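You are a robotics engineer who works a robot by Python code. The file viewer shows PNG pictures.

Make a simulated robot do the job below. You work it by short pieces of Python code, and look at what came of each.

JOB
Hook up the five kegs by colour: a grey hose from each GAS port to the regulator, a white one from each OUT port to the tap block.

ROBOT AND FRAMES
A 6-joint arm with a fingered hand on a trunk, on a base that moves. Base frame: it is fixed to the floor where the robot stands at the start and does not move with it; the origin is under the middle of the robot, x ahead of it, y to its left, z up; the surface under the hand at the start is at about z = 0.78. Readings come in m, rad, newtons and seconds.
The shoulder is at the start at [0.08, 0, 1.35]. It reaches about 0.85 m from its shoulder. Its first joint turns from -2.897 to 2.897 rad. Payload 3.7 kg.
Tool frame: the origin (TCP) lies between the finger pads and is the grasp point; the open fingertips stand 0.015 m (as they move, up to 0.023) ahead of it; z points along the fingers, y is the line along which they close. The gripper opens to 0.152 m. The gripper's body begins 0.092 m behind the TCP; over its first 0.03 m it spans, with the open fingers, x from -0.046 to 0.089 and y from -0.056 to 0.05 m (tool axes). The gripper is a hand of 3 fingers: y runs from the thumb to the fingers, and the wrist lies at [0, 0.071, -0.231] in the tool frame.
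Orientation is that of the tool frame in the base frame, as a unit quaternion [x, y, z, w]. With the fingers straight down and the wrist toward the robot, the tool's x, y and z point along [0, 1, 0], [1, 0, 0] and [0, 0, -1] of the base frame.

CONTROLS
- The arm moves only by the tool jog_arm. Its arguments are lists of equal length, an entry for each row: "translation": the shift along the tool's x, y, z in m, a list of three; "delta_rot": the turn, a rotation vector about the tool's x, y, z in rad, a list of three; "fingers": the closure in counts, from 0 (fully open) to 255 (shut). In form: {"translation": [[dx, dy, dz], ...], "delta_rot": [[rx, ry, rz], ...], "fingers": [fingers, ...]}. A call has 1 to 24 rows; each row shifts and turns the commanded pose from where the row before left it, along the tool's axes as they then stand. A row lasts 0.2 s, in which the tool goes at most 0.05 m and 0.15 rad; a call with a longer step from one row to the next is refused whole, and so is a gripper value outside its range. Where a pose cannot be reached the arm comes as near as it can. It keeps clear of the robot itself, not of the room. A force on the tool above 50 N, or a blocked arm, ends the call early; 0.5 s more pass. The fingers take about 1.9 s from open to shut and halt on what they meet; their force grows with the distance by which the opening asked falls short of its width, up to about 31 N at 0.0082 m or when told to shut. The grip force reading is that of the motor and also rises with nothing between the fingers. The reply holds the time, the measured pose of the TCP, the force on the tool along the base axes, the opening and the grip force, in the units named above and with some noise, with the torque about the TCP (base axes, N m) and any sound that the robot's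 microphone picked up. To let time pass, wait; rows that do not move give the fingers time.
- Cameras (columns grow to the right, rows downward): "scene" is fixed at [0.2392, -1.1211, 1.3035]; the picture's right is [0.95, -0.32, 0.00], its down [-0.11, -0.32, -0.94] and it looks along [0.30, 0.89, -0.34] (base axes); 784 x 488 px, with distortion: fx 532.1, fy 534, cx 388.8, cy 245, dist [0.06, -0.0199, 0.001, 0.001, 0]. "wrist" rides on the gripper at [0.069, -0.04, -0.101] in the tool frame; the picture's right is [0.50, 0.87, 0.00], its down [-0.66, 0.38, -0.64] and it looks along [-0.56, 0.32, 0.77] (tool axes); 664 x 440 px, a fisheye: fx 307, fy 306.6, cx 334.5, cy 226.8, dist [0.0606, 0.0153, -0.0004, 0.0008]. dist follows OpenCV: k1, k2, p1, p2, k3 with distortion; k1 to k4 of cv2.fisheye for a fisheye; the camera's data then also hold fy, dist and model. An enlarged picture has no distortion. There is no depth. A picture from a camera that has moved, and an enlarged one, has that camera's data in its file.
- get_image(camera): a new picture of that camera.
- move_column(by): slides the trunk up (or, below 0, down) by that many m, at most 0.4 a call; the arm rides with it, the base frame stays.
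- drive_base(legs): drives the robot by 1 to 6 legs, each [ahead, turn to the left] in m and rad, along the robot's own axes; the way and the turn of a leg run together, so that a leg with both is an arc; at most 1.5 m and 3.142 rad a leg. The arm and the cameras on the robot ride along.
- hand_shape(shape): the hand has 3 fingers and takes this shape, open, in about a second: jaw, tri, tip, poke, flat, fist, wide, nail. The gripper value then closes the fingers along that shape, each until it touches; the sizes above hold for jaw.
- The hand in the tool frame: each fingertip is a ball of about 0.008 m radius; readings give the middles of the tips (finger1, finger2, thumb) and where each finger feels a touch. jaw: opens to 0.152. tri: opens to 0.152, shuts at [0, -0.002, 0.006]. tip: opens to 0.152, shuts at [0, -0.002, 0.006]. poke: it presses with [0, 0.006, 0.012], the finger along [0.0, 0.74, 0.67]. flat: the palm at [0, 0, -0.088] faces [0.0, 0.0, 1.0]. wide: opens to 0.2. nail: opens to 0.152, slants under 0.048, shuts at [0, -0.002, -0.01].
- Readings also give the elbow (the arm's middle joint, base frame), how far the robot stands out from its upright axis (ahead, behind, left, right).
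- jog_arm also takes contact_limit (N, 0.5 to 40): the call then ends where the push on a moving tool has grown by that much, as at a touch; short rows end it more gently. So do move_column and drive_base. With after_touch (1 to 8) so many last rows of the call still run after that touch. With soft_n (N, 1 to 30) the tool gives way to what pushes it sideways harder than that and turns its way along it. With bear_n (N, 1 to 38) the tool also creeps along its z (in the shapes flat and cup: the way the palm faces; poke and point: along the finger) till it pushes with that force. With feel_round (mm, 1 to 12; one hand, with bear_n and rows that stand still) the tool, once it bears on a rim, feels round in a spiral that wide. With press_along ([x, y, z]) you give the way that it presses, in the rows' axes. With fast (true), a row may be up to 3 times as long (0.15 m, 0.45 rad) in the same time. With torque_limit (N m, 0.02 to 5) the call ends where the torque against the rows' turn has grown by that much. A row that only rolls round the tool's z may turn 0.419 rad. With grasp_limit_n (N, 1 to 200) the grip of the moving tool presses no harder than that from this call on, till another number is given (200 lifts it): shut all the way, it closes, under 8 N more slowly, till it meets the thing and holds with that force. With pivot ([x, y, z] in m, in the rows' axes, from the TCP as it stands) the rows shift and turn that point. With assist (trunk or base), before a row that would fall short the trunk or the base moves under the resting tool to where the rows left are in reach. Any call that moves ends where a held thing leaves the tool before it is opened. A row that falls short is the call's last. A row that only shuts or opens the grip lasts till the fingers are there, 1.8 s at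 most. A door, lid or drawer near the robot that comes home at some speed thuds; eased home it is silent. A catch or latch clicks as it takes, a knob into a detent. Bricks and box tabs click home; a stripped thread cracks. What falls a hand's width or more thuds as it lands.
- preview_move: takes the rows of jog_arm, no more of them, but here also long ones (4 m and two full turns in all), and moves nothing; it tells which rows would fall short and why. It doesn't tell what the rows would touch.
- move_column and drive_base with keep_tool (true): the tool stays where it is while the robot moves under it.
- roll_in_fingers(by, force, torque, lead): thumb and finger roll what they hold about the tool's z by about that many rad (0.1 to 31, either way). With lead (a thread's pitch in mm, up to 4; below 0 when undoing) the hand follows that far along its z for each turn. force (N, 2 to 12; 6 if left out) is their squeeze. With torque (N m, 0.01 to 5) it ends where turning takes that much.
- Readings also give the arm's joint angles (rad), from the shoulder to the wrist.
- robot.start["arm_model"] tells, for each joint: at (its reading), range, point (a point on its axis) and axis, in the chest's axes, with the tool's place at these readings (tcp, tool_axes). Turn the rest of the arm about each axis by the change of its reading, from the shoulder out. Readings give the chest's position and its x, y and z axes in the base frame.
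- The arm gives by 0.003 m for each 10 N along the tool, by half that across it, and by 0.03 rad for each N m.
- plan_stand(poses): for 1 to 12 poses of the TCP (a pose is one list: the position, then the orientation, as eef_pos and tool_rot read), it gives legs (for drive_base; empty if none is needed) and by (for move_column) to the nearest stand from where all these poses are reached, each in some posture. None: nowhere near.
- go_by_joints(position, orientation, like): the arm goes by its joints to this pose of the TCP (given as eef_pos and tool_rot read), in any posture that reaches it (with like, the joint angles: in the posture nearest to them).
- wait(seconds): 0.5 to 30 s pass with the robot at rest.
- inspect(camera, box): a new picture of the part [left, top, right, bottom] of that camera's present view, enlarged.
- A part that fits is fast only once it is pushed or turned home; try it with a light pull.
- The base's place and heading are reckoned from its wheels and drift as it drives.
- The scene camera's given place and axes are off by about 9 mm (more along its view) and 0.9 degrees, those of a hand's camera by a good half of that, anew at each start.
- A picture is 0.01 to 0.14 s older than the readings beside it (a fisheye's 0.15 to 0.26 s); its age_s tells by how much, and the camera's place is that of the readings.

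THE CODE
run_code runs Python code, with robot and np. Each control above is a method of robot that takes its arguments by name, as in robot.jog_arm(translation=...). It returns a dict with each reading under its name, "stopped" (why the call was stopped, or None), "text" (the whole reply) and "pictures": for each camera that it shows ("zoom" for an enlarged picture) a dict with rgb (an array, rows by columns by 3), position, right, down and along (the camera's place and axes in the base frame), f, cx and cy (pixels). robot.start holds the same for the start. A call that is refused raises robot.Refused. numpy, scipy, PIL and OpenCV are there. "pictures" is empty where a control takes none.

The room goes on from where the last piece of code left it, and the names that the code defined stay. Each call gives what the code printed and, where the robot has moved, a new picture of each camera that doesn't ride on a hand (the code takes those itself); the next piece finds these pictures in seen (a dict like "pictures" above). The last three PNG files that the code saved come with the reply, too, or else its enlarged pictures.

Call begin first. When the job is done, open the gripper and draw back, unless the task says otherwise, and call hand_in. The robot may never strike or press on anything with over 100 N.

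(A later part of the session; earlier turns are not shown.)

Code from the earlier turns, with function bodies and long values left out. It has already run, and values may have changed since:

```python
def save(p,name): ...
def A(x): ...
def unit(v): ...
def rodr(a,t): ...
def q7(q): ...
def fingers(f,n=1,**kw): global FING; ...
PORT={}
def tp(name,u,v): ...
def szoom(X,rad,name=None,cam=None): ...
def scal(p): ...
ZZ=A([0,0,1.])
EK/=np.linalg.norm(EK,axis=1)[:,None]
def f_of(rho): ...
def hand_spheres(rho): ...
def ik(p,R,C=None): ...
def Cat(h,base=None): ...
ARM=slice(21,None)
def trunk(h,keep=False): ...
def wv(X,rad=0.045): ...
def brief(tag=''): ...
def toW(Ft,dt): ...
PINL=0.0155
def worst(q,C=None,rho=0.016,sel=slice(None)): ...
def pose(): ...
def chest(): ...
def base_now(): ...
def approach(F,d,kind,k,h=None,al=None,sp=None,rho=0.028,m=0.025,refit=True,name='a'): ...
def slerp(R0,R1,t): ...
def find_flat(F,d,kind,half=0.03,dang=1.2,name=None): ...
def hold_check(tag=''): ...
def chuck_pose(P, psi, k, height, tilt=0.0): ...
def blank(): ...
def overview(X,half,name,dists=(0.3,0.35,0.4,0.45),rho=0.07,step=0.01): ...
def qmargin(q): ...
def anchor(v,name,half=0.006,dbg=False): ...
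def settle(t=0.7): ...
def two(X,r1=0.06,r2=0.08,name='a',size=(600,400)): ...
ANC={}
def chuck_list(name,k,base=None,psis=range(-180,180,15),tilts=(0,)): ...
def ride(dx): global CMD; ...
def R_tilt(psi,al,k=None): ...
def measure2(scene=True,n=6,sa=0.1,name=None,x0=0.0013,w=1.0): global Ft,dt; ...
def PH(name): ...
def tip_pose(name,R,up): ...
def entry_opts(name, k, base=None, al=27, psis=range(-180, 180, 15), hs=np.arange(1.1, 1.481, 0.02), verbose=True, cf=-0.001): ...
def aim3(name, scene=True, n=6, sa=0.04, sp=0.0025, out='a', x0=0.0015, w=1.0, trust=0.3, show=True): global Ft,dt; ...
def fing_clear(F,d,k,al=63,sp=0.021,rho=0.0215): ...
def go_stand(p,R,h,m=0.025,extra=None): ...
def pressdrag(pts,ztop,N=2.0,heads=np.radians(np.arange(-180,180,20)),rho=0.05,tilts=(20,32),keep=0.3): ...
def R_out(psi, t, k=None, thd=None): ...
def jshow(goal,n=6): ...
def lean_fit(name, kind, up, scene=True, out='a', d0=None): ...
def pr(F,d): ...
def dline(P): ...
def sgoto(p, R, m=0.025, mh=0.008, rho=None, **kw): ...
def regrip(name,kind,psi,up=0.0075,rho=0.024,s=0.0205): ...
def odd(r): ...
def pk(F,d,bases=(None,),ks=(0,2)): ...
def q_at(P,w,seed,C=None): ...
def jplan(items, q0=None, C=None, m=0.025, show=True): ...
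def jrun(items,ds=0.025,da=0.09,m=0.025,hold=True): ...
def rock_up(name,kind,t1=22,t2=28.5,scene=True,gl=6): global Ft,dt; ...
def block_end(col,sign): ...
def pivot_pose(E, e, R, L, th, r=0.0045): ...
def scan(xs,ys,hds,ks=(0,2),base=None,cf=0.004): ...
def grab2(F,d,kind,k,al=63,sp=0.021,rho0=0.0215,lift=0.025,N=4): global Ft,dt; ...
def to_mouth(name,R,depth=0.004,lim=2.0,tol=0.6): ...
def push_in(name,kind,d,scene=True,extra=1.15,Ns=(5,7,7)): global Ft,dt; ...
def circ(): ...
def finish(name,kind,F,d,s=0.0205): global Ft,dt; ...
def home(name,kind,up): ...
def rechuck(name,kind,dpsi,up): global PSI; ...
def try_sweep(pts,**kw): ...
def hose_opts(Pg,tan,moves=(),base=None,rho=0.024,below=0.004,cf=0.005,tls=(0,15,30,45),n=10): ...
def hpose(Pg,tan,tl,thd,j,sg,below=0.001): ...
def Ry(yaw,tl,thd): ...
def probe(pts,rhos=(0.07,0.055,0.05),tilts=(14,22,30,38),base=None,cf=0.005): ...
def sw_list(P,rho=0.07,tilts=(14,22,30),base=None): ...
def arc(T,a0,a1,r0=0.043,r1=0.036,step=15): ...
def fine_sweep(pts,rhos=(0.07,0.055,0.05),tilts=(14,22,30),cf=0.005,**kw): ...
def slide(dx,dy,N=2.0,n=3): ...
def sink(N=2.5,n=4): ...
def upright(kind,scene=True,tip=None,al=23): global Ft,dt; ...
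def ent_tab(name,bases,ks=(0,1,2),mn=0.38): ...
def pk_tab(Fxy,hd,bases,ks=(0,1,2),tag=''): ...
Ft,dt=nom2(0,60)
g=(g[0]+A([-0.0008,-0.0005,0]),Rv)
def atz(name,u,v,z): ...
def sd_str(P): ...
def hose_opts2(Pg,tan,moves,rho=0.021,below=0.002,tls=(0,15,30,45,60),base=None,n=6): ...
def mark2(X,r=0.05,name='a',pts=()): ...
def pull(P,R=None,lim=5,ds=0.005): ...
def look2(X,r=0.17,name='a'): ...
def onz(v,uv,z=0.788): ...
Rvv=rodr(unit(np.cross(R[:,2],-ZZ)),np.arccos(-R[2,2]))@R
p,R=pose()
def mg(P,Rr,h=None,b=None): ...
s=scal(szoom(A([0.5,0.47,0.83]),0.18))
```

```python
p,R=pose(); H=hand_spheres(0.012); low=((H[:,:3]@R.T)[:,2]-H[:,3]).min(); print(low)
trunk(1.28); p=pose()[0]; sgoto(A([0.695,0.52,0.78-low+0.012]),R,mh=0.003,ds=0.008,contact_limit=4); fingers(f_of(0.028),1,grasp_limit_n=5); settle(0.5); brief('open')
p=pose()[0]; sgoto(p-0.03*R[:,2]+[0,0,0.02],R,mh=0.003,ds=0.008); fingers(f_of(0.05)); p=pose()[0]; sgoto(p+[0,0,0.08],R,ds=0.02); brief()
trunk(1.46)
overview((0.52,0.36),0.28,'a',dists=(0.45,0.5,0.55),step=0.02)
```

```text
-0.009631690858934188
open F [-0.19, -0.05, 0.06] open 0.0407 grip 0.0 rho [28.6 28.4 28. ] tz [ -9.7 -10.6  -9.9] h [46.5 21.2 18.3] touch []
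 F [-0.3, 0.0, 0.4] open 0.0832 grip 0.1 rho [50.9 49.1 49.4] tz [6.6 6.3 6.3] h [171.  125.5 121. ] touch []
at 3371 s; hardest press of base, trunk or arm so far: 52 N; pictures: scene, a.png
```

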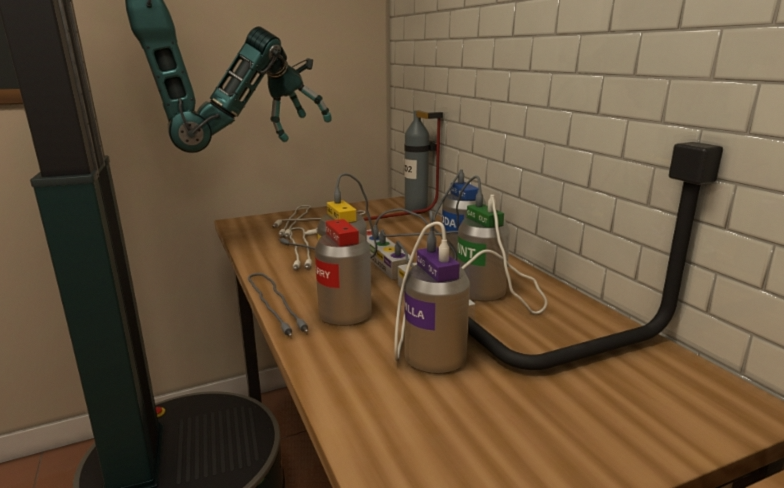

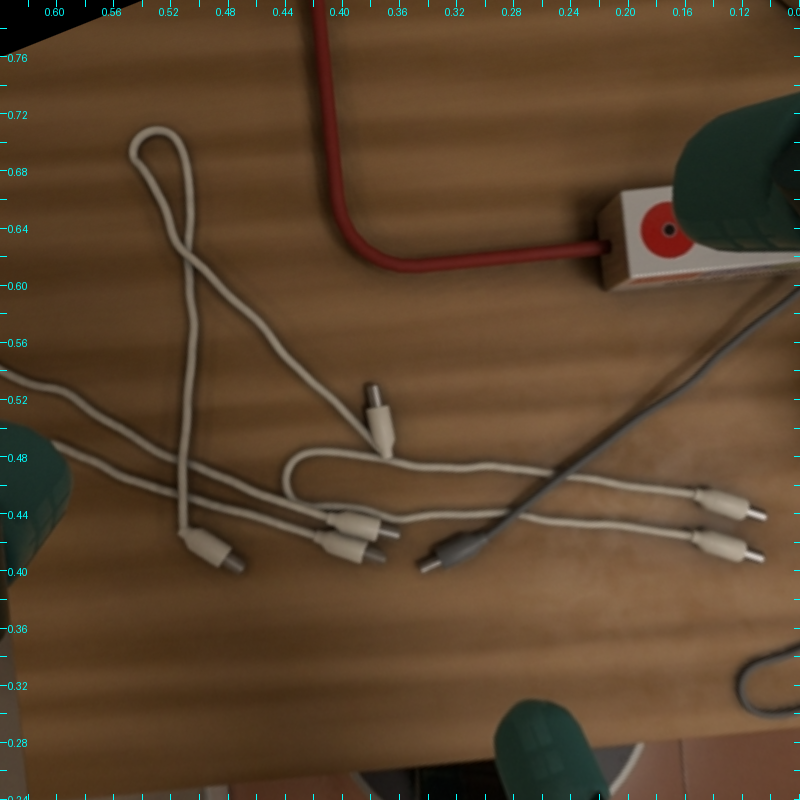

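```python
print(base_now())
for hd,f in ((120,(0.37,0.31)),(150,(0.36,0.30)),(180,(0.355,0.28))):
    pk_tab(f,hd,[(x,y,0.0) for y in (0.22,0.1,0.0) for x in (-0.05,0.05,0.14)],tag='G2a')
for b in [(0.14,0.22,0),(0.14,0.1,0),(0.2,0.1,0),(0.14,0.0,0)]:
    print(b)
    for k in (0,1,2):
        entry_opts('reg_yellow',k,b,psis=[-75,-70,-65,-60,-55,-50,110,115,120,125,130,135])
blank()
```

```text
[0.077  0.2238 0.0028]
G2a (0.37, 0.31) 120 fing (0.1515, 11, 27) (-0.05, 0.1)k1(1.28)k2(1.36) (0.05, 0.1)k1(1.24)k2(1.44) (0.14, 0.1)k2(1.48) (-0.05, 0.0)k1(1.44)k2(1.32) (0.05, 0.0)k1(1.24)k2(1.40) (0.14, 0.0)k0(1.48)k2(1.44)
G2a (0.36, 0.3) 150 fing (0.1572, 22, 3) (-0.05, 0.22)k1(1.44) (0.05, 0.22)k0(1.48)k1(1.48) (0.14, 0.22)k0(1.48) (0.05, 0.0)k1(1.24) (0.14, 0.0)k1(1.24)k2(1.40)
G2a (0.355, 0.28) 180 fing (0.1549, 23, 3) (-0.05, 0.22)k0(1.40)k1(1.40) (0.05, 0.22)k0(1.48)k1(1.48) (0.14, 0.22)k0(1.48) (-0.05, 0.1)k1(1.40) (0.05, 0.1)k0(1.44)k1(1.48) (0.14, 0.1)k0(1.48) (-0.05, 0.0)k1(1.36) (0.05, 0.0)k1(1.44) (0.14, 0.0)k1(1.48)
(0.14, 0.22, 0)
   0 (0.393, 120, 1.42, 0.0, 0.001, [0.08, 0.4, 0.98, -0.99, -1.56, -0.86], (1.3, 1.46))
   1 (0.451, 120, 1.38, 0.0, 0.001, [0.3, 0.06, 1.61, -0.04, -0.67, 2.71], (1.18, 1.48))
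   1 (0.528, 125, 1.28, 0.001, 0.005, [0.33, 0.1, 1.95, 0.09, -1.05, 2.56], (1.18, 1.48))
   2 (0.509, -60, 1.4, 0.0, 0.001, [0.42, 0.58, 0.93, -0.14, -1.32, -2.49], (1.28, 1.44))
   2 (0.53, -55, 1.4, 0.001, 0.005, [0.41, 0.58, 0.92, -0.12, -1.31, -2.57], (1.28, 1.44))
   2 (0.348, 120, 1.46, 0.0, 0.001, [0.34, 0.46, 0.91, 0.15, -1.54, 0.69], (1.42, 1.48))
   2 (0.302, 125, 1.46, 0.001, 0.005, [0.35, 0.45, 0.92, 0.13, -1.56, 0.6], (1.42, 1.48))
(0.14, 0.1, 0)
   0 (0.171, -60, 1.4, 0.0, 0.001, [0.41, 0.61, 0.67, 0.97, -1.59, 1.7], (1.4, 1.4))
   0 (0.213, 120, 1.44, 0.0, 0.001, [-0.21, 0.47, 0.77, -0.9, -1.71, -0.59], (1.42, 1.44))
   1 (0.315, 120, 1.48, 0.0, 0.001, [-0.09, 0.1, 1.18, -0.87, -0.46, -2.58], (1.48, 1.48))
   1 (0.231, 125, 1.2, 0.001, 0.005, [-0.05, 0.17, 2.2, -0.25, -1.39, 2.86], (1.18, 1.2))
   2 (0.509, -60, 1.44, 0.0, 0.001, [0.16, 0.47, 0.97, -0.18, -1.3, -2.22], (1.38, 1.48))
   2 (0.53, -55, 1.44, 0.001, 0.005, [0.16, 0.48, 0.96, -0.17, -1.28, -2.31], (1.38, 1.48))
   2 (0.425, 120, 1.48, 0.0, 0.001, [0.06, 0.39, 0.95, 0.19, -1.46, 0.95], (1.42, 1.48))
   2 (0.375, 125, 1.48, 0.001, 0.005, [0.06, 0.38, 0.96, 0.18, -1.48, 0.87], (1.42, 1.48))
(0.2, 0.1, 0)
   0 (0.271, -60, 1.44, 0.0, 0.001, [0.46, 0.42, 0.86, 0.95, -1.63, 1.66], (1.44, 1.46))
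   0 (0.265, -55, 1.44, 0.001, 0.005, [0.45, 0.47, 0.77, 0.93, -1.66, 1.59], (1.44, 1.44))
   0 (0.224, 120, 1.48, 0.0, 0.001, [-0.24, 0.3, 0.89, -0.88, -1.7, -0.52], (1.46, 1.48))
   2 (0.509, -60, 1.48, 0.0, 0.001, [0.19, 0.28, 1.11, -0.18, -1.25, -2.24], (1.42, 1.48))
   2 (0.53, -55, 1.48, 0.001, 0.005, [0.19, 0.29, 1.1, -0.17, -1.23, -2.32], (1.4, 1.48))
   2 (0.339, 120, 1.48, 0.0, 0.001, [0.07, 0.17, 1.27, 0.19, -1.57, 0.96], (1.44, 1.48))
   2 (0.291, 125, 1.48, 0.001, 0.005, [0.08, 0.16, 1.28, 0.17, -1.59, 0.88], (1.46, 1.48))
(0.14, 0.0, 0)
   0 (0.42, -60, 1.4, 0.0, 0.001, [0.19, 0.46, 0.95, 1.01, -1.48, 1.92], (1.38, 1.44))
   0 (0.406, -55, 1.4, 0.001, 0.005, [0.19, 0.51, 0.86, 1.0, -1.53, 1.84], (1.38, 1.42))
   1 (0.515, 120, 1.48, 0.0, 0.001, [-0.39, 0.18, 1.07, -1.07, -0.69, -2.23], (1.36, 1.48))
   1 (0.524, 125, 1.48, 0.001, 0.005, [-0.37, 0.14, 1.11, -1.02, -0.6, -2.34], (1.4, 1.48))
   2 (0.509, -60, 1.46, 0.0, 0.001, [-0.06, 0.47, 0.88, -0.21, -1.26, -1.97], (1.42, 1.48))
   2 (0.522, -55, 1.46, 0.001, 0.005, [-0.07, 0.48, 0.86, -0.21, -1.23, -2.06], (1.42, 1.48))
   2 (0.442, 120, 1.48, 0.0, 0.001, [-0.18, 0.41, 0.9, 0.22, -1.4, 1.18], (1.4, 1.48))
   2 (0.412, 125, 1.48, 0.001, 0.005, [-0.18, 0.4, 0.92, 0.21, -1.42, 1.1], (1.42, 1.48))
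at 3371 s; hardest press of base, trunk or arm so far: 52 N; pictures: a.png
```

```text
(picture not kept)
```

```python
for b in [(0.14,0.22,0),(0.19,0.22,0)]:
    chuck_list('reg_yellow',1,b,psis=[90,105,120,125,135,150])
ride(-0.03)
overview((0.41,0.32),0.08,'b')
print(tp('b',400,400))
```

```text
chuck (0.4, 125, 0, 1.48, 0.34, 0.017, 0.005) [0.46, 0.33, 1.03, 0.49, -0.8, 2.35]
   chuck (0.4, 125, 0, 1.48, 0.34, 0.017, 0.005) [0.53, 0.17, 1.26, 0.5, -0.89, 2.32]
ride clearance 0.286567477098027
None {} [0.0463 0.2218 0.0078]
[0.4099 0.3199 0.788 ]
at 3376 s; hardest press of base, trunk or arm so far: 52 N; pictures: scene, b.png
```

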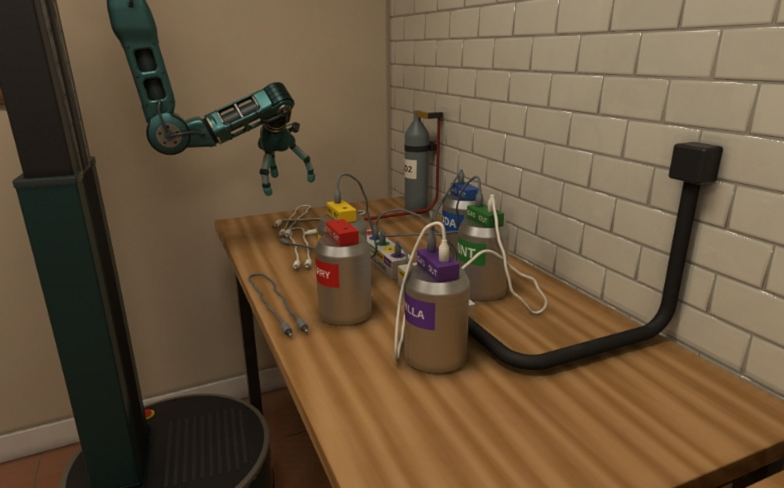

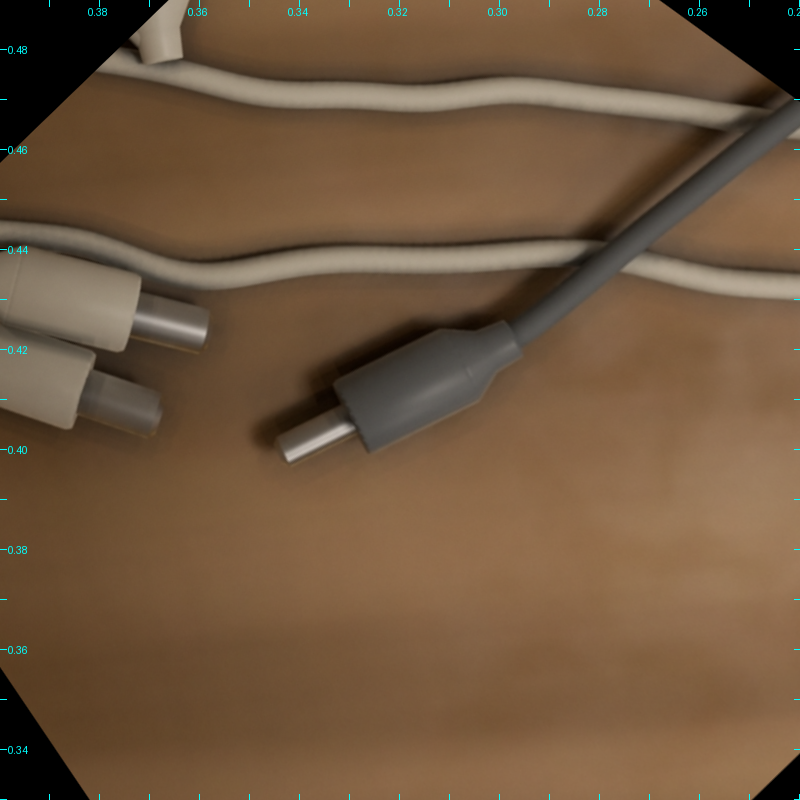

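```python
fine_sweep([(0.4245,0.336),(0.405,0.318),(0.385,0.30),(0.372,0.288)])
overview((0.39,0.28),0.09,'a')
```

```text
sweep 0.42 1.48 1 -120 14
in F [-0.2, 0.4, 0.6] open 0.1245 grip 0.1 rho [70.7 70.1 70.6] tz [7.1 7.  5.6] h [35.3  9.7 36.2] touch []
swept F [1.2, -0.2, 0.7] open 0.1241 grip 0.0 rho [70.7 70.1 70.6] tz [7.1 7.  5.6] h [34.1  8.5 35.3] touch []
at 3388 s; hardest press of base, trunk or arm so far: 52 N; pictures: scene, a.png
```

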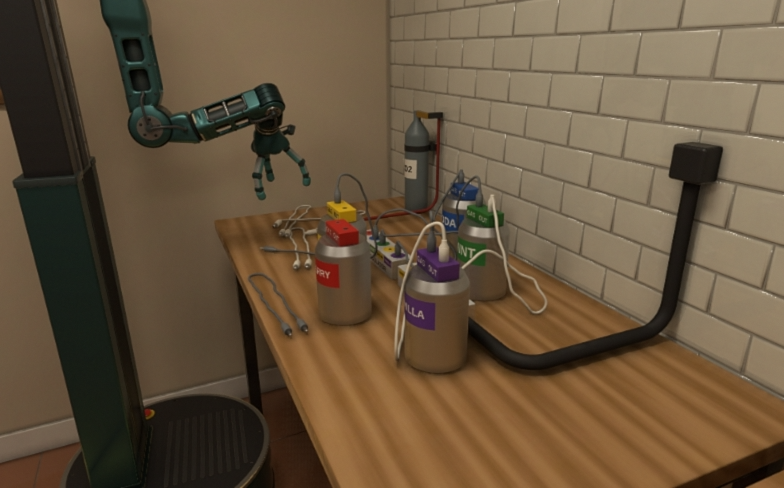

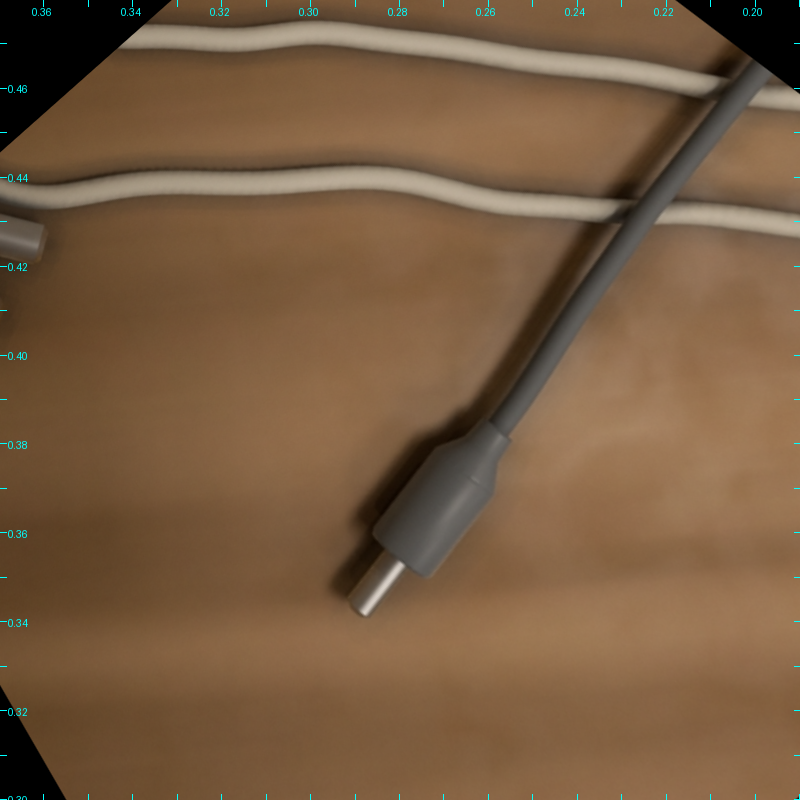

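```python
def dv(a): return A([np.cos(np.radians(a)),np.sin(np.radians(a)),0])
F,d=find_flat(A([0.355,0.279,0.788]),dv(142),'g',half=0.008,dang=0.2,name='a')
pk(F,d,ks=(1,),bases=(None,(0.0,0.222,0.008),(-0.05,0.222,0.008),(-0.1,0.222,0.008)))
for b in [(0.10,0.222,0.008),(0.14,0.222,0.008),(0.18,0.222,0.008)]:
    print(b)
    for h in (1.36,1.42,1.48): entry_opts('reg_yellow',1,b,psis=[124],hs=[h])
```

```text
found 0.71 [0.3551 0.2803 0.788 ] [-0.7827  0.6224  0.    ] [(183, 193, 193)]
[0.355 0.28 ] 142 None k 1 (0.299, 1.48, 0.07, 0.038) (1.44, 1.48) fing 0.161 [0.17, -0.03, 1.22, 0.64, -1.03, 2.46]
[0.355 0.28 ] 142 (0.0, 0.222, 0.008) k 1 (0.497, 1.48, 0.27, 0.038) (1.34, 1.48) fing 0.161 [0.14, 0.13, 1.02, 0.66, -0.99, 2.45]
[0.355 0.28 ] 142 (-0.05, 0.222, 0.008) k 1 (0.525, 1.46, 0.31, 0.038) (1.34, 1.48) fing 0.161 [0.13, 0.27, 0.9, 0.64, -1.0, 2.49]
[0.355 0.28 ] 142 (-0.1, 0.222, 0.008) k 1 (0.468, 1.42, 0.24, 0.038) (1.32, 1.44) fing 0.161 [0.11, 0.4, 0.88, 0.61, -1.07, 2.56]
(0.1, 0.222, 0.008)
   1 (0.525, 124, 1.36, 0.001, 0.004, [0.3, 0.17, 1.55, 0.05, -0.71, 2.6], (1.36, 1.36))
   1 (0.526, 124, 1.42, 0.001, 0.004, [0.3, 0.19, 1.29, 0.07, -0.48, 2.57], (1.42, 1.42))
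   1 (0.275, 124, 1.48, 0.001, 0.004, [0.3, 0.27, 0.93, 0.17, -0.2, 2.47], (1.48, 1.48))
(0.14, 0.222, 0.008)
   1 (0.483, 124, 1.36, 0.001, 0.004, [0.34, 0.06, 1.69, 0.09, -0.75, 2.55], (1.36, 1.36))
   1 (0.482, 124, 1.42, 0.001, 0.004, [0.34, 0.07, 1.45, 0.13, -0.52, 2.5], (1.42, 1.42))
   1 (0.341, 124, 1.48, 0.001, 0.004, [0.34, 0.13, 1.13, 0.25, -0.27, 2.38], (1.48, 1.48))
(0.18, 0.222, 0.008)
   1 (0.341, 124, 1.36, 0.001, 0.004, [0.39, -0.05, 1.81, 0.15, -0.77, 2.48], (1.36, 1.36))
   1 (0.339, 124, 1.42, 0.001, 0.004, [0.39, -0.04, 1.58, 0.2, -0.54, 2.42], (1.42, 1.42))
   1 (0.365, 124, 1.48, 0.001, 0.004, [0.39, 0.01, 1.28, 0.35, -0.31, 2.26], (1.48, 1.48))
at 3388 s; hardest press of base, trunk or arm so far: 52 N; pictures: a.png
```

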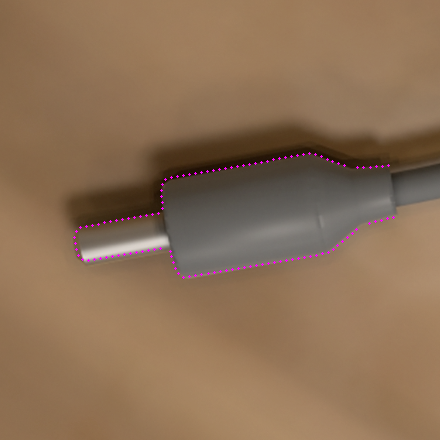

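```python
ride(-0.046)
F,d=approach(F,d,'g',1,h=1.48,al=63,sp=0.021,name=None)
ok=grab2(F,d,'g',1); print(ok)
if ok:
    measure2(scene=True,sa=0.05,name='a')
    NAME='reg_yellow'; PSI=np.radians(124); Rv=R_tilt(PSI,27); b=(0.13,0.222,0.008)
    for h in (1.40,1.42,1.44,1.48):
        c=chuck_pose(PORT[NAME],PSI,1,0.027); q=ik(*c,Cat(h,b)); print(h,q.round(2),round(qmargin(q),2),worst(q,Cat(h,b),0.024,ARM))
```

```text
ride clearance 0.1796421102498407
None {} [0.0039 0.2172 0.0048]
trunk 1.48 [(0.481, 1.48, 0.26, 0.038)]
plug [0.3559 0.2793 0.788 ] [-0.7916  0.611   0.    ] [(158, 167, 167)] moved [ 0.0008 -0.001   0.    ]
STOP: stopped in row 19: the force on the tool changed by as much as was asked; the commanded po
down F [-0.05, -0.39, 0.84] open 0.0269 grip 0.0 rho [21.4 21.9 21.7] tz [-10.7 -10.5 -10.1] h [10.1 24.6  9.6] touch [None, None, [5, -25, -3]]
   off along 0.3 lat -1.7 z -1.4
near F [-0.26, 0.73, 2.66] open 0.0227 grip 0.1 rho [18.6 20.6 19.1] tz [ -9.8 -10.6 -10.2] h [ 8.1 22.3  8.4] touch [[23, 6, -3], [-11, 6, -5], [5, -22, -3]]
shut F [-0.46, 0.18, 3.16] open 0.018 grip 6.0 rho [16.5 16.8 16. ] tz [-11.2 -10.9 -10.8] h [ 9.8 20.8  9.1] touch [[12, 2, -11], [-10, 6, -6], [3, -10, -11]]
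lift F [0.13, -0.17, -0.08] open 0.0165 grip 7.4 rho [15.7 15.7 16.4] tz [-11.1 -10.1 -10.4] h [34.2 44.  33.6] touch [[10, 2, -8], [-9, 4, -4], [3, -10, -11]]
True
  fit 94 tip [-17.9   9.1   9.6] [-0.7266  0.409   0.5521] [(35, 44, 100), (61, 93, 164)] [[-0.9, -0.5]]
  fit 93 tip [-18.    9.1   9.7] [-0.7271  0.408   0.5521] [(35, 43, 99), (60, 95, 165)] [[-0.8, -0.5]]
alpha 56.5 side 0.5  sp 19.0  axis offset from pinch (u,v,z) mm [-0.9  0.3  1.3]
1.4 [ 0.46  0.31  1.37  0.37 -1.08  2.54] 0.4 (38, 41, 0.022)
1.42 [ 0.46  0.31  1.29  0.39 -1.01  2.51] 0.44 (39, 41, 0.0243)
1.44 [ 0.46  0.32  1.19  0.41 -0.93  2.47] 0.47 (39, 41, 0.0243)
1.48 [ 0.46  0.36  0.97  0.48 -0.76  2.36] 0.58 (39, 41, 0.0243)
at 3412 s; hardest press of base, trunk or arm so far: 52 N; pictures: scene, a.png
```

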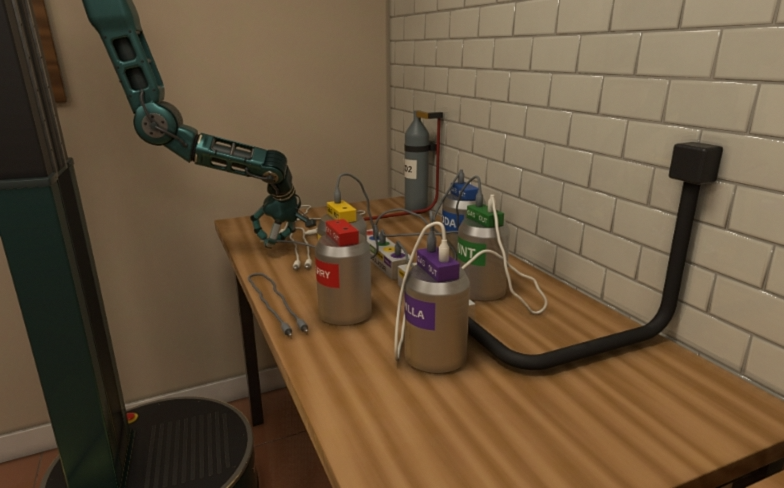

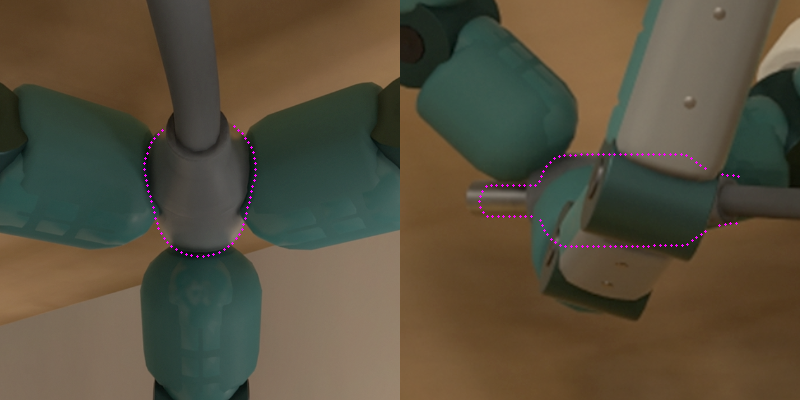

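```python
Ft=Ft+0.002*dt
p,R=pose(); sgoto(A([0.42,0.27,0.90]),slerp(R,Rv,0.3),ds=0.02,da=0.07); hold_check(); ride(0.125); hold_check()
sgoto(A([0.60,0.20,0.96]),slerp(R,Rv,0.75),ds=0.02,da=0.07); hold_check(); trunk(1.42,keep=True)
g=tip_pose(NAME,Rv,0.065); sgoto(g[0]+A([0,0.04,0.02]),Rv,ds=0.015,da=0.07); hold_check(); brief()
look2(A([0.62,0.05,0.88]),0.12,'b')
sgoto(*g,ds=0.012); settle(0.5); hold_check(); brief()
two(PORT[NAME]+[0,0,0.03],0.07,0.09)
```

```text
ride clearance 0.09051015731260975
None {} [0.1262 0.2211 0.0108]
Traceback (most recent call last):
  File "code488", line 3, in <module>
    sgoto(A([0.60,0.20,0.96]),slerp(R,Rv,0.75),ds=0.02,da=0.07); hold_check(); trunk(1.42,keep=True)
    ~~~~~^^^^^^^^^^^^^^^^^^^^^^^^^^^^^^^^^^^^^^^^^^^^^^^^^^^^^^
  File "code319", line 6, in sgoto
    assert min(ca[1:])>min(m,ca[0]-0.002),('arm',np.round(ca,3)); assert min(ch[1:])>min(mh,ch[0]-0.002),('hand',np.round(ch,3)); assert min(mg[1:])>min(0.0,mg[0]-0.01),('margin',np.round(mg,2))
                                                                                                                                         ^^^^^^^^^^^^^^^^^^^^^^^^^^^^^^^
AssertionError: ('margin', array([ 0.06,  0.06,  0.05,  0.04,  0.03,  0.02,  0.02,  0.01,  0.  , -0.  , -0.01, -0.02, -0.03]))
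at 3417 s; hardest press of base, trunk or arm so far: 52 N; pictures: scene
```

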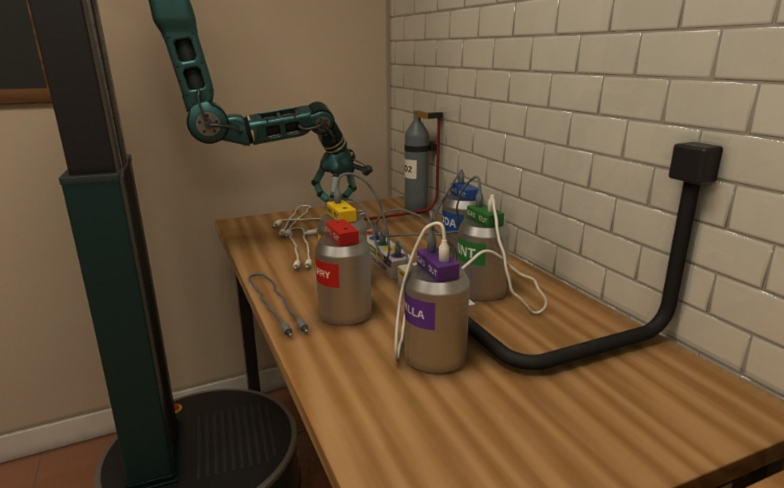

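```python
g=tip_pose(NAME,Rv,0.05); print(g[0],pose()[0])
for b in (None,(0.09,0.221,0.01)):
  for h in (1.48,1.42):
    print(b,h,[mg(P,Rr,h,b) for P,Rr in [((0.62,0.24,0.92),slerp(R,Rv,0.6)),((0.65,0.2,0.94),slerp(R,Rv,0.8)),((0.65,0.13,0.94),Rv),(g[0]+A([0,0.02,0.02]),Rv),(g[0],Rv),(tip_pose(NAME,Rv,0)[0],Rv)]])
look2(A([0.6,0.12,0.88]),0.13,'b')
```

```text
[0.6473 0.039  0.8995] [0.5438 0.2712 0.8997]
None 1.48 [(-0.04, 3.0), (-0.08, 3.0), (-0.06, 3.0), (0.29, 2.6), (0.32, 2.5), (0.13, 2.4)]
None 1.42 [(-0.04, 3.0), (-0.04, 3.0), (0.02, 2.9), (0.29, 2.7), (0.3, 2.6), (0.31, 2.5)]
(0.09, 0.221, 0.01) 1.48 [(-0.03, 3.0), (-0.08, 3.0), (-0.08, 3.0), (0.24, 2.7), (0.3, 2.6), (0.06, 2.5)]
(0.09, 0.221, 0.01) 1.42 [(-0.03, 3.0), (-0.04, 3.0), (0.01, 2.9), (0.25, 2.7), (0.34, 2.6), (0.34, 2.6)]
at 3417 s; hardest press of base, trunk or arm so far: 52 N; pictures: b.png
```

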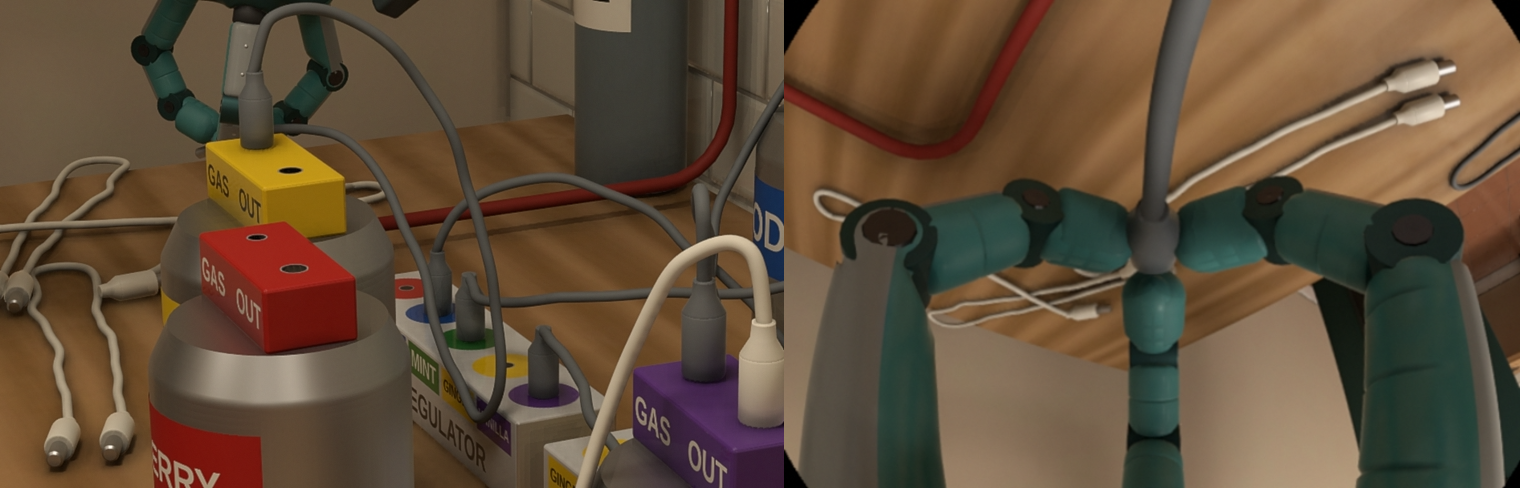

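```python
R1=R_tilt(np.radians(148),12); R2=R_tilt(np.radians(140),24)
print(mg((0.62,0.21,0.94),R1),mg((0.62,0.21,0.94),R1,1.42),mg((0.645,0.11,0.95),R2,1.42))
sgoto(A([0.62,0.21,0.95]),R1,ds=0.015,da=0.07); hold_check(); trunk(1.42,keep=True)
sgoto(A([0.645,0.11,0.95]),R2,ds=0.015,da=0.07); hold_check(); brief()
look2(A([0.63,0.05,0.88]),0.12,'b')
g=tip_pose(NAME,Rv,0.06); sgoto(*g,ds=0.012,da=0.06); settle(0.5); hold_check(); brief()
two(PORT[NAME]+[0,0,0.03],0.07,0.09)
```

```text
(0.24, 2.5) (0.28, 2.5) (0.26, 2.4)
 F [0.0, 0.2, -0.9] open 0.0159 grip 7.2 rho [15.7 15.4 16.4] tz [-11.1 -10.6 -10.4] h [182.8 172.9 182.1] touch [[10, 2, -9], [-9, 5, -4], [4, -10, -11]]
 F [0.01, 0.16, -0.27] open 0.0164 grip 7.9 rho [15.  15.2 16.1] tz [-11.  -10.7 -11.2] h [143.8 133.5 144.6] touch [[10, 2, -8], [-8, 6, -4], [3, -10, -10]]
at 3425 s; hardest press of base, trunk or arm so far: 52 N; pictures: scene, b.png, a.png
```

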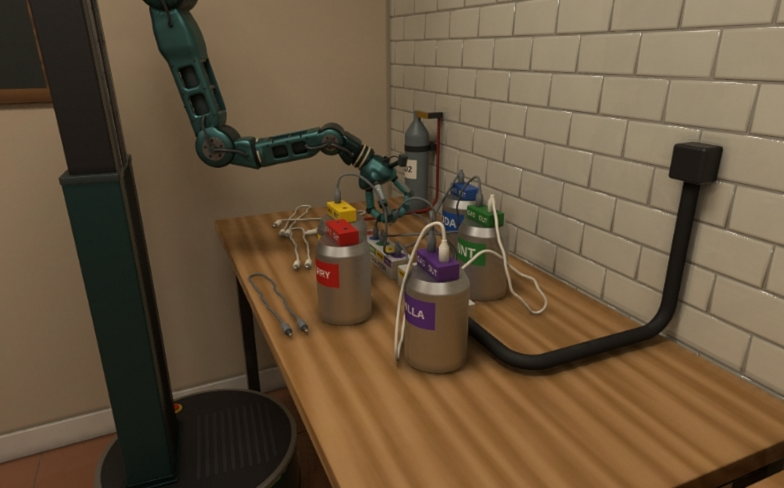

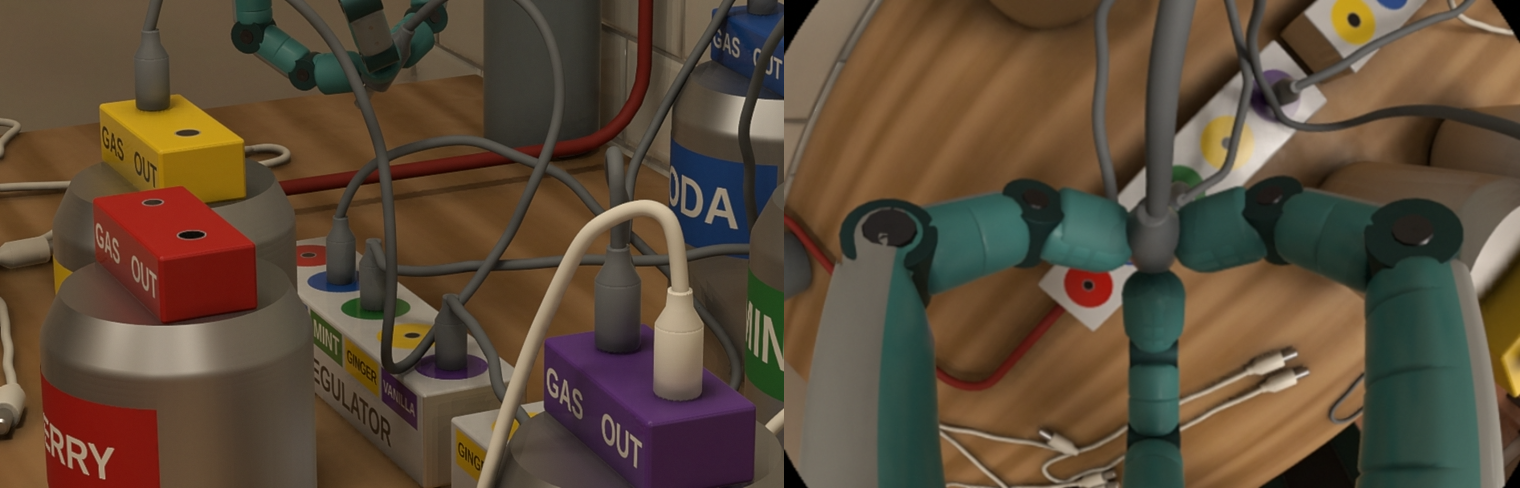

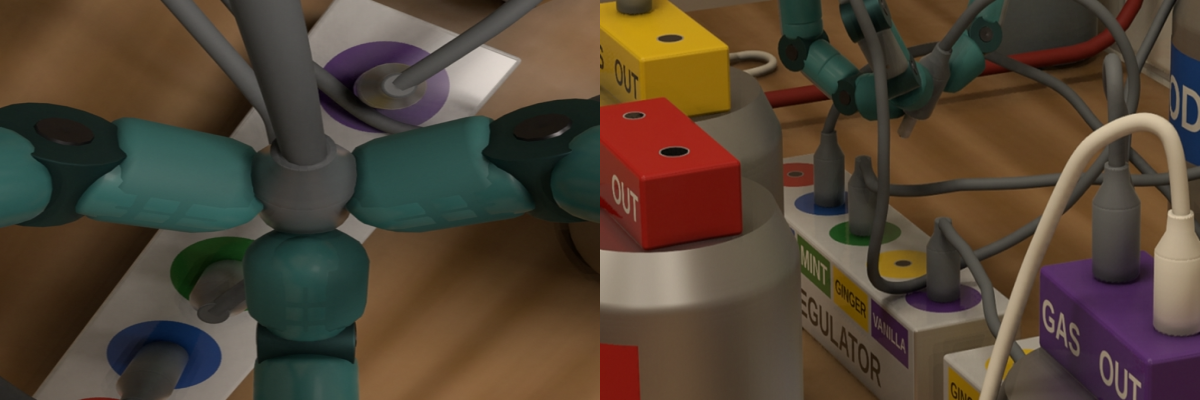

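```python
sgoto(g[0]+A([0.008,0.036,0.008]),R_tilt(np.radians(128),27),ds=0.012); settle(0.6)
e=aim3(NAME,x0=0.001,w=0.5,sa=0.05,out='b')
print(ANC[NAME,'w']); v=wv(PORT[NAME],0.03); a=anchor(v,NAME); print(None if a is None else a['_anch']); save(v,'c.png')
sgoto(*tip_pose(NAME,Rv,0.055),ds=0.012,da=0.05); sgoto(*tip_pose(NAME,Rv,0.014),mh=0.0,ds=0.008,contact_limit=3); brief()
e=aim3(NAME,x0=0.001,w=0.5,sa=0.04)
```

```text
scene pre-shift [ 0. -0.  0.]
alpha 56.6 side -0.4  sp 20.0  axis offset from pinch (u,v,z) mm [-1.  -0.1  1.4]
   [(24, 27, 98), (56, 108, 165)] [[-1.3, 0.8]] old tri gap 1.2 hole [ 0.7 -0.2  0.9] tip-hole [ 6.  35.6 66.5] tilt 29.4
[ 0.0007 -0.0002  0.0009]
None
 F [-0.2, 0.2, -0.4] open 0.0158 grip 8.1 rho [15.  15.3 16.2] tz [-11.   -9.9 -10.7] h [96.6 85.5 96.8] touch [[9, 2, -9], [-8, 5, -3], [3, -10, -10]]
   scene pre-shift [ 1.1 -0.3  0.2]
alpha 55.4 side 0.2  sp 16.9  axis offset from pinch (u,v,z) mm [-0.9 -0.3  1.4]
   [(31, 31, 98), (100, 123, 157)] [[0.8, 1.0]] old tri gap 1.0 hole [ 0.4 -0.2  1.9] tip-hole [ 1.2 -1.8 15.4] tilt 28.4
at 3431 s; hardest press of base, trunk or arm so far: 52 N; pictures: scene, b.png, c.png, a.png
```

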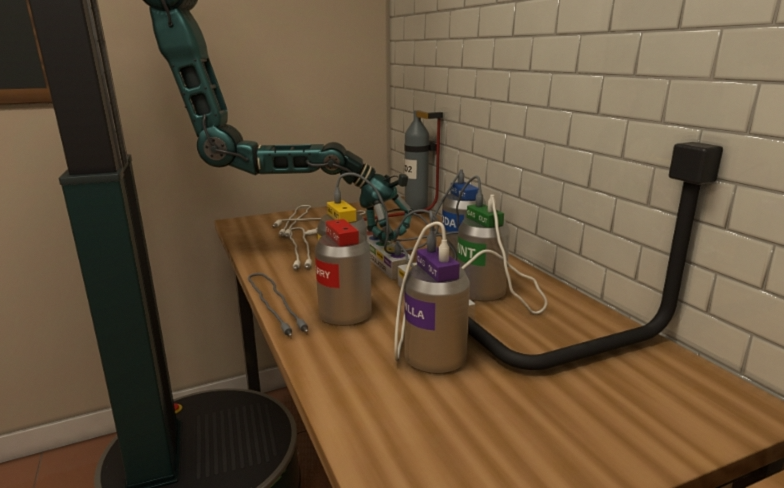

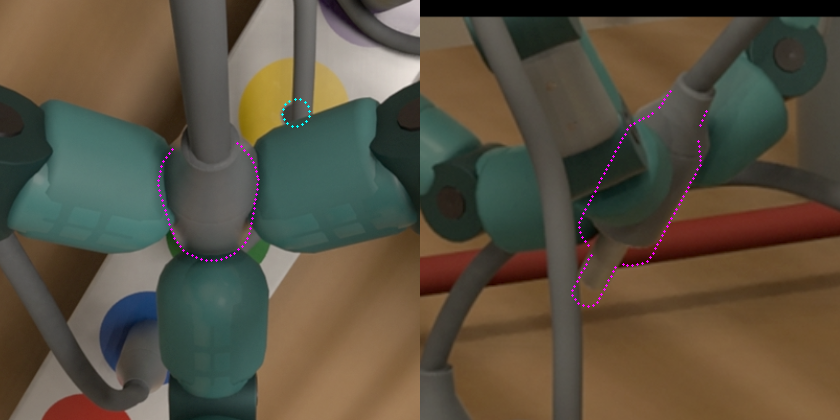

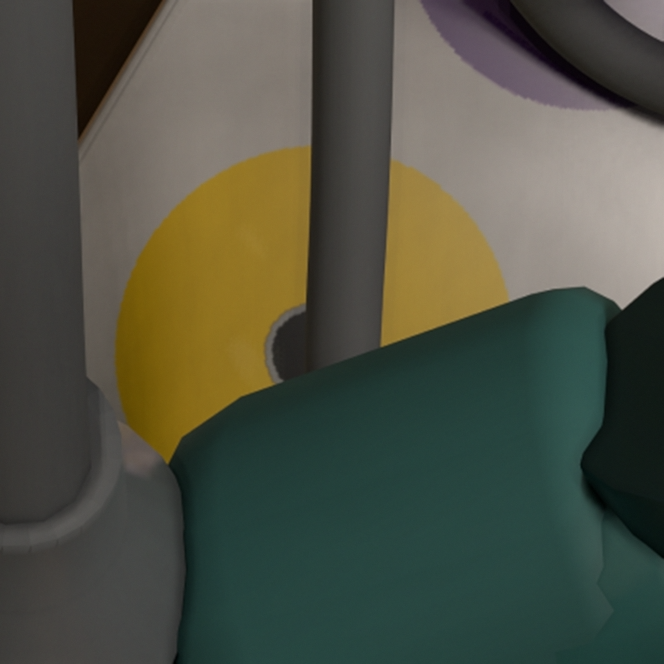

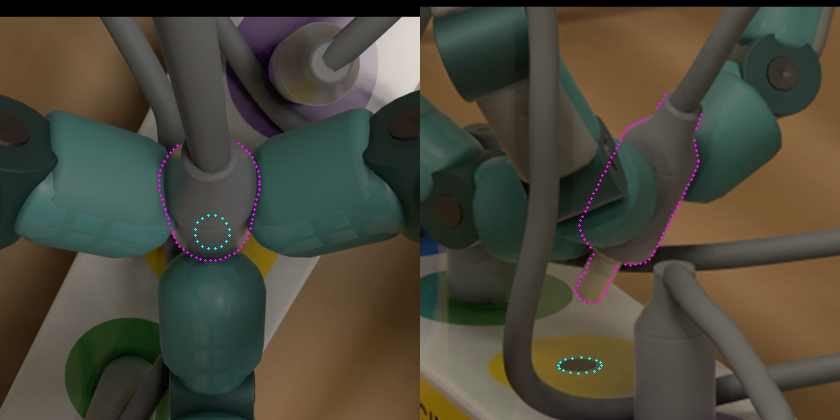

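```python
Hh=onz(v,(315,347),PORT[NAME][2]); print((Hh-PORT[NAME])*1000); ANC[NAME,'w']=Hh-PORT[NAME]
e=aim3(NAME,x0=0.001,w=0.5,sa=0.03,out='b')
to_mouth(NAME,Rv); e=sink(); brief()
two(PORT[NAME]+[0,0,0.008],0.03,0.03)
```

```text
[0.754  0.4593 0.    ]
   scene pre-shift [ 0.9 -0.5 -0.4]
alpha 55.2 side 0.2  sp 17.1  axis offset from pinch (u,v,z) mm [-1.  -0.3  1.4]
   [(32, 32, 99), (101, 122, 158)] [[0.6, 1.4]] old tri gap 0.9 hole [0.5 0.3 1.5] tip-hole [ 1.  -2.4 15.5] tilt 28.3
above [-0.3  0.3  4. ] 0
mouth [-1.8  2.1 -3.4]
 F [-0.77, 0.89, 1.35] open 0.0159 grip 7.5 rho [15.  14.  16.2] tz [-11.  -10.5 -10.7] h [77.8 67.8 78. ] touch [[10, 2, -9], [-8, 4, -4], [3, -10, -10]]
sink [-0.8  1.  -5.2] [-0.84, 1.15, 1.44]
sink [-0.3  1.6 -5.7] [-0.26, 1.3, 1.9]
 F [-0.26, 1.3, 1.9] open 0.0147 grip 10.9 rho [15.6 14.6 15.5] tz [-10.1 -11.  -10. ] h [75.1 65.5 75. ] touch [[10, 2, -8], [-6, 6, -5], [3, -10, -9]]
at 3439 s; hardest press of base, trunk or arm so far: 52 N; pictures: scene, b.png, a.png
```

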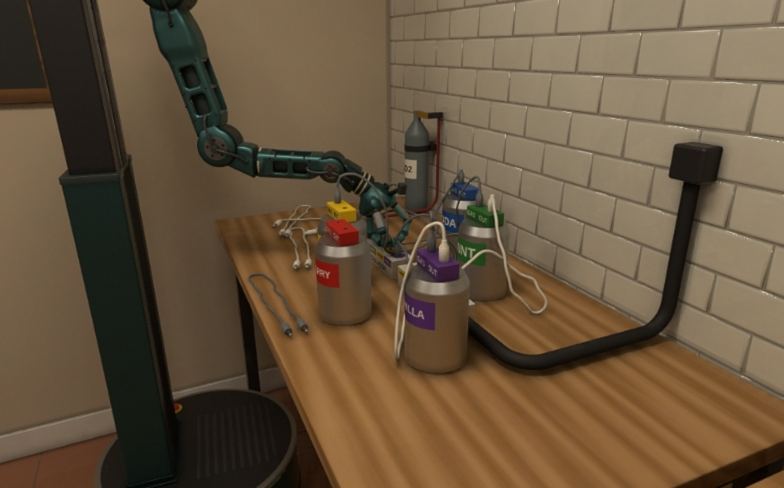

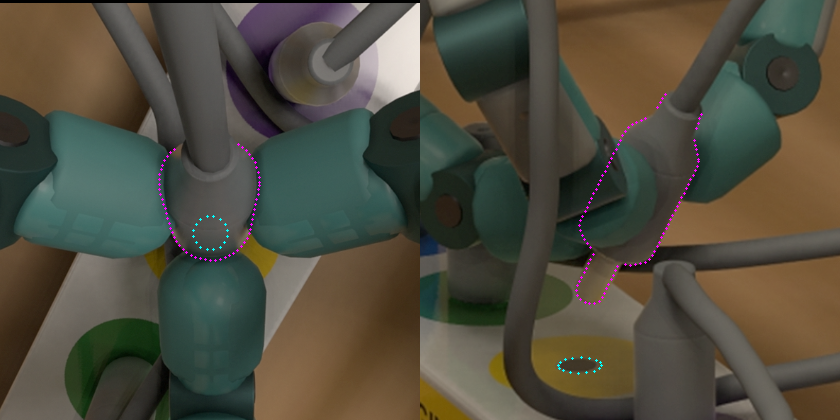

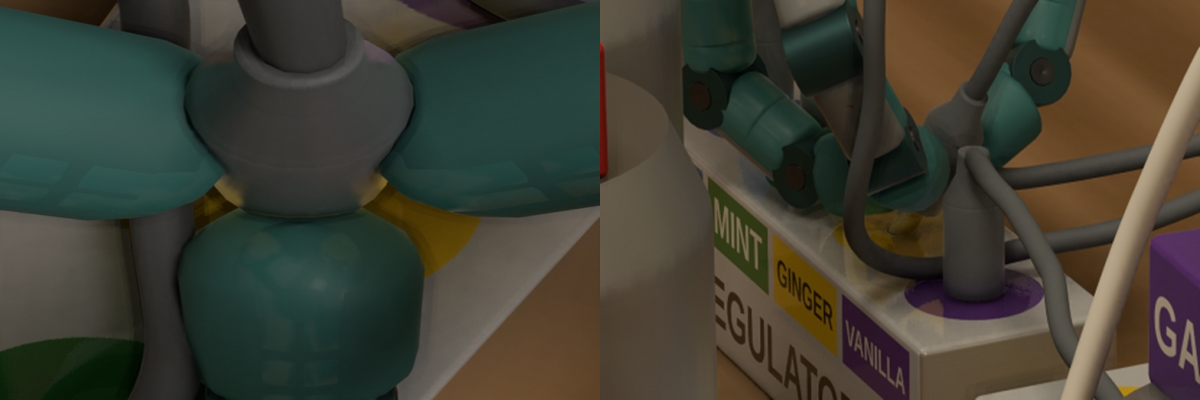

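```python
F,d=toW(Ft,dt); Tip=F+PINL*d; Tip[:2]=(Tip[:2]+PH(NAME)[:2])/2
F,d=upright('g',tip=Tip,al=21)
```

```text
end q [ 0.32  0.11  1.46  0.15 -0.64  2.56] 0.32
None {}
rocked F [1.6, -2.3, 2.6] open 0.0121 grip 7.6 rho [16.2  8.1 14.6] tz [ -8.8 -14.1  -8.6] h [74.1 73.1 73.3] touch [[12, 3, -6], [-2, -1, -7], [2, -10, -6]]
lean fit: face [ 0.7 -0.8 10.7] d [-0.039  0.064 -0.997] tilt 4.3 depth 4.7 [(62, 63, 99), (85, 105, 173)]
alpha 25.4 side 0.6  sp 11.3  axis offset from pinch (u,v,z) mm [-0.7  0.2  0.3]
at 3443 s; hardest press of base, trunk or arm so far: 52 N; pictures: scene, a.png
```

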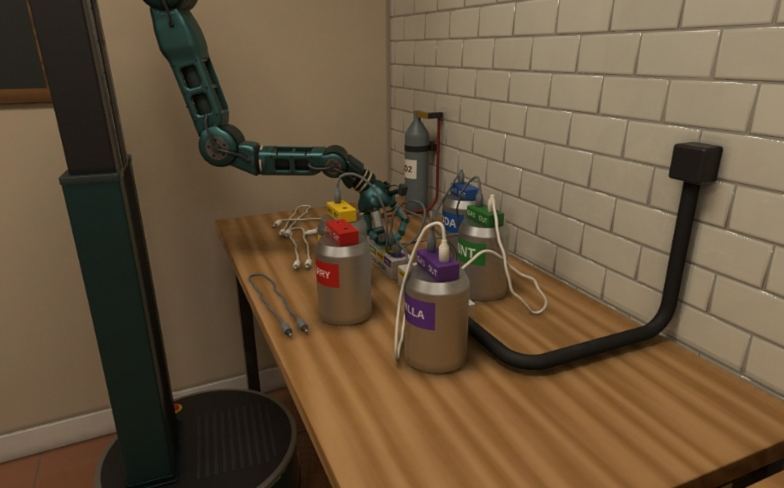

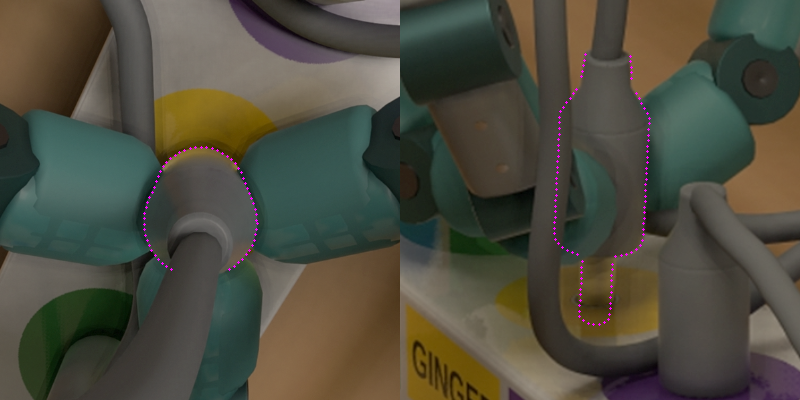

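```python
F,d=push_in(NAME,'g',d)
dep=(PINL-(F[2]-PH(NAME)[2]))*1000; print(dep)
chuck_list(NAME,1,psis=[110,115,120,125,130,135])
```

```text
turned [ 0.1  0.3 -4.4]
 F [0.95, -0.69, 3.25] open 0.0102 grip 11.7 rho [16.2  8.1 14.6] tz [ -8.8 -14.1  -8.6] h [74.5 72.  73.6] touch [[10, 3, -4], [0, 0, -7], [3, -10, -5]]
5 [-1.5 -0.3 -4.7] [0.93, -0.62, 4.4]
7 [-0.6  0.5 -8.2] [0.92, -0.51, 3.84]
7 [-0.6  0.5 -8.7] [0.97, -0.05, 6.23]
 F [0.97, -0.05, 6.23] open 0.0103 grip 12.0 rho [16.2  6.9 14.6] tz [ -8.8 -14.3  -8.6] h [70.2 68.4 69.3] touch [[12, 2, -4], [-1, 0, -6], [2, -10, -4]]
lean fit: face [-0.9  0.9  6.3] d [ 0.01  -0.025 -1.   ] tilt 1.5 depth 9.2 [(32, 49, 99), (89, 106, 180)]
alpha 24.7 side -0.2  sp 11.8  axis offset from pinch (u,v,z) mm [-0.2  0.4  0.1]
9.186184050108444
   chuck (0.4, 125, 0, 1.46, 0.38, 0.017, 0.005) [0.46, 0.35, 1.06, 0.46, -0.85, 2.4]
at 3450 s; hardest press of base, trunk or arm so far: 52 N; pictures: scene, a.png
```

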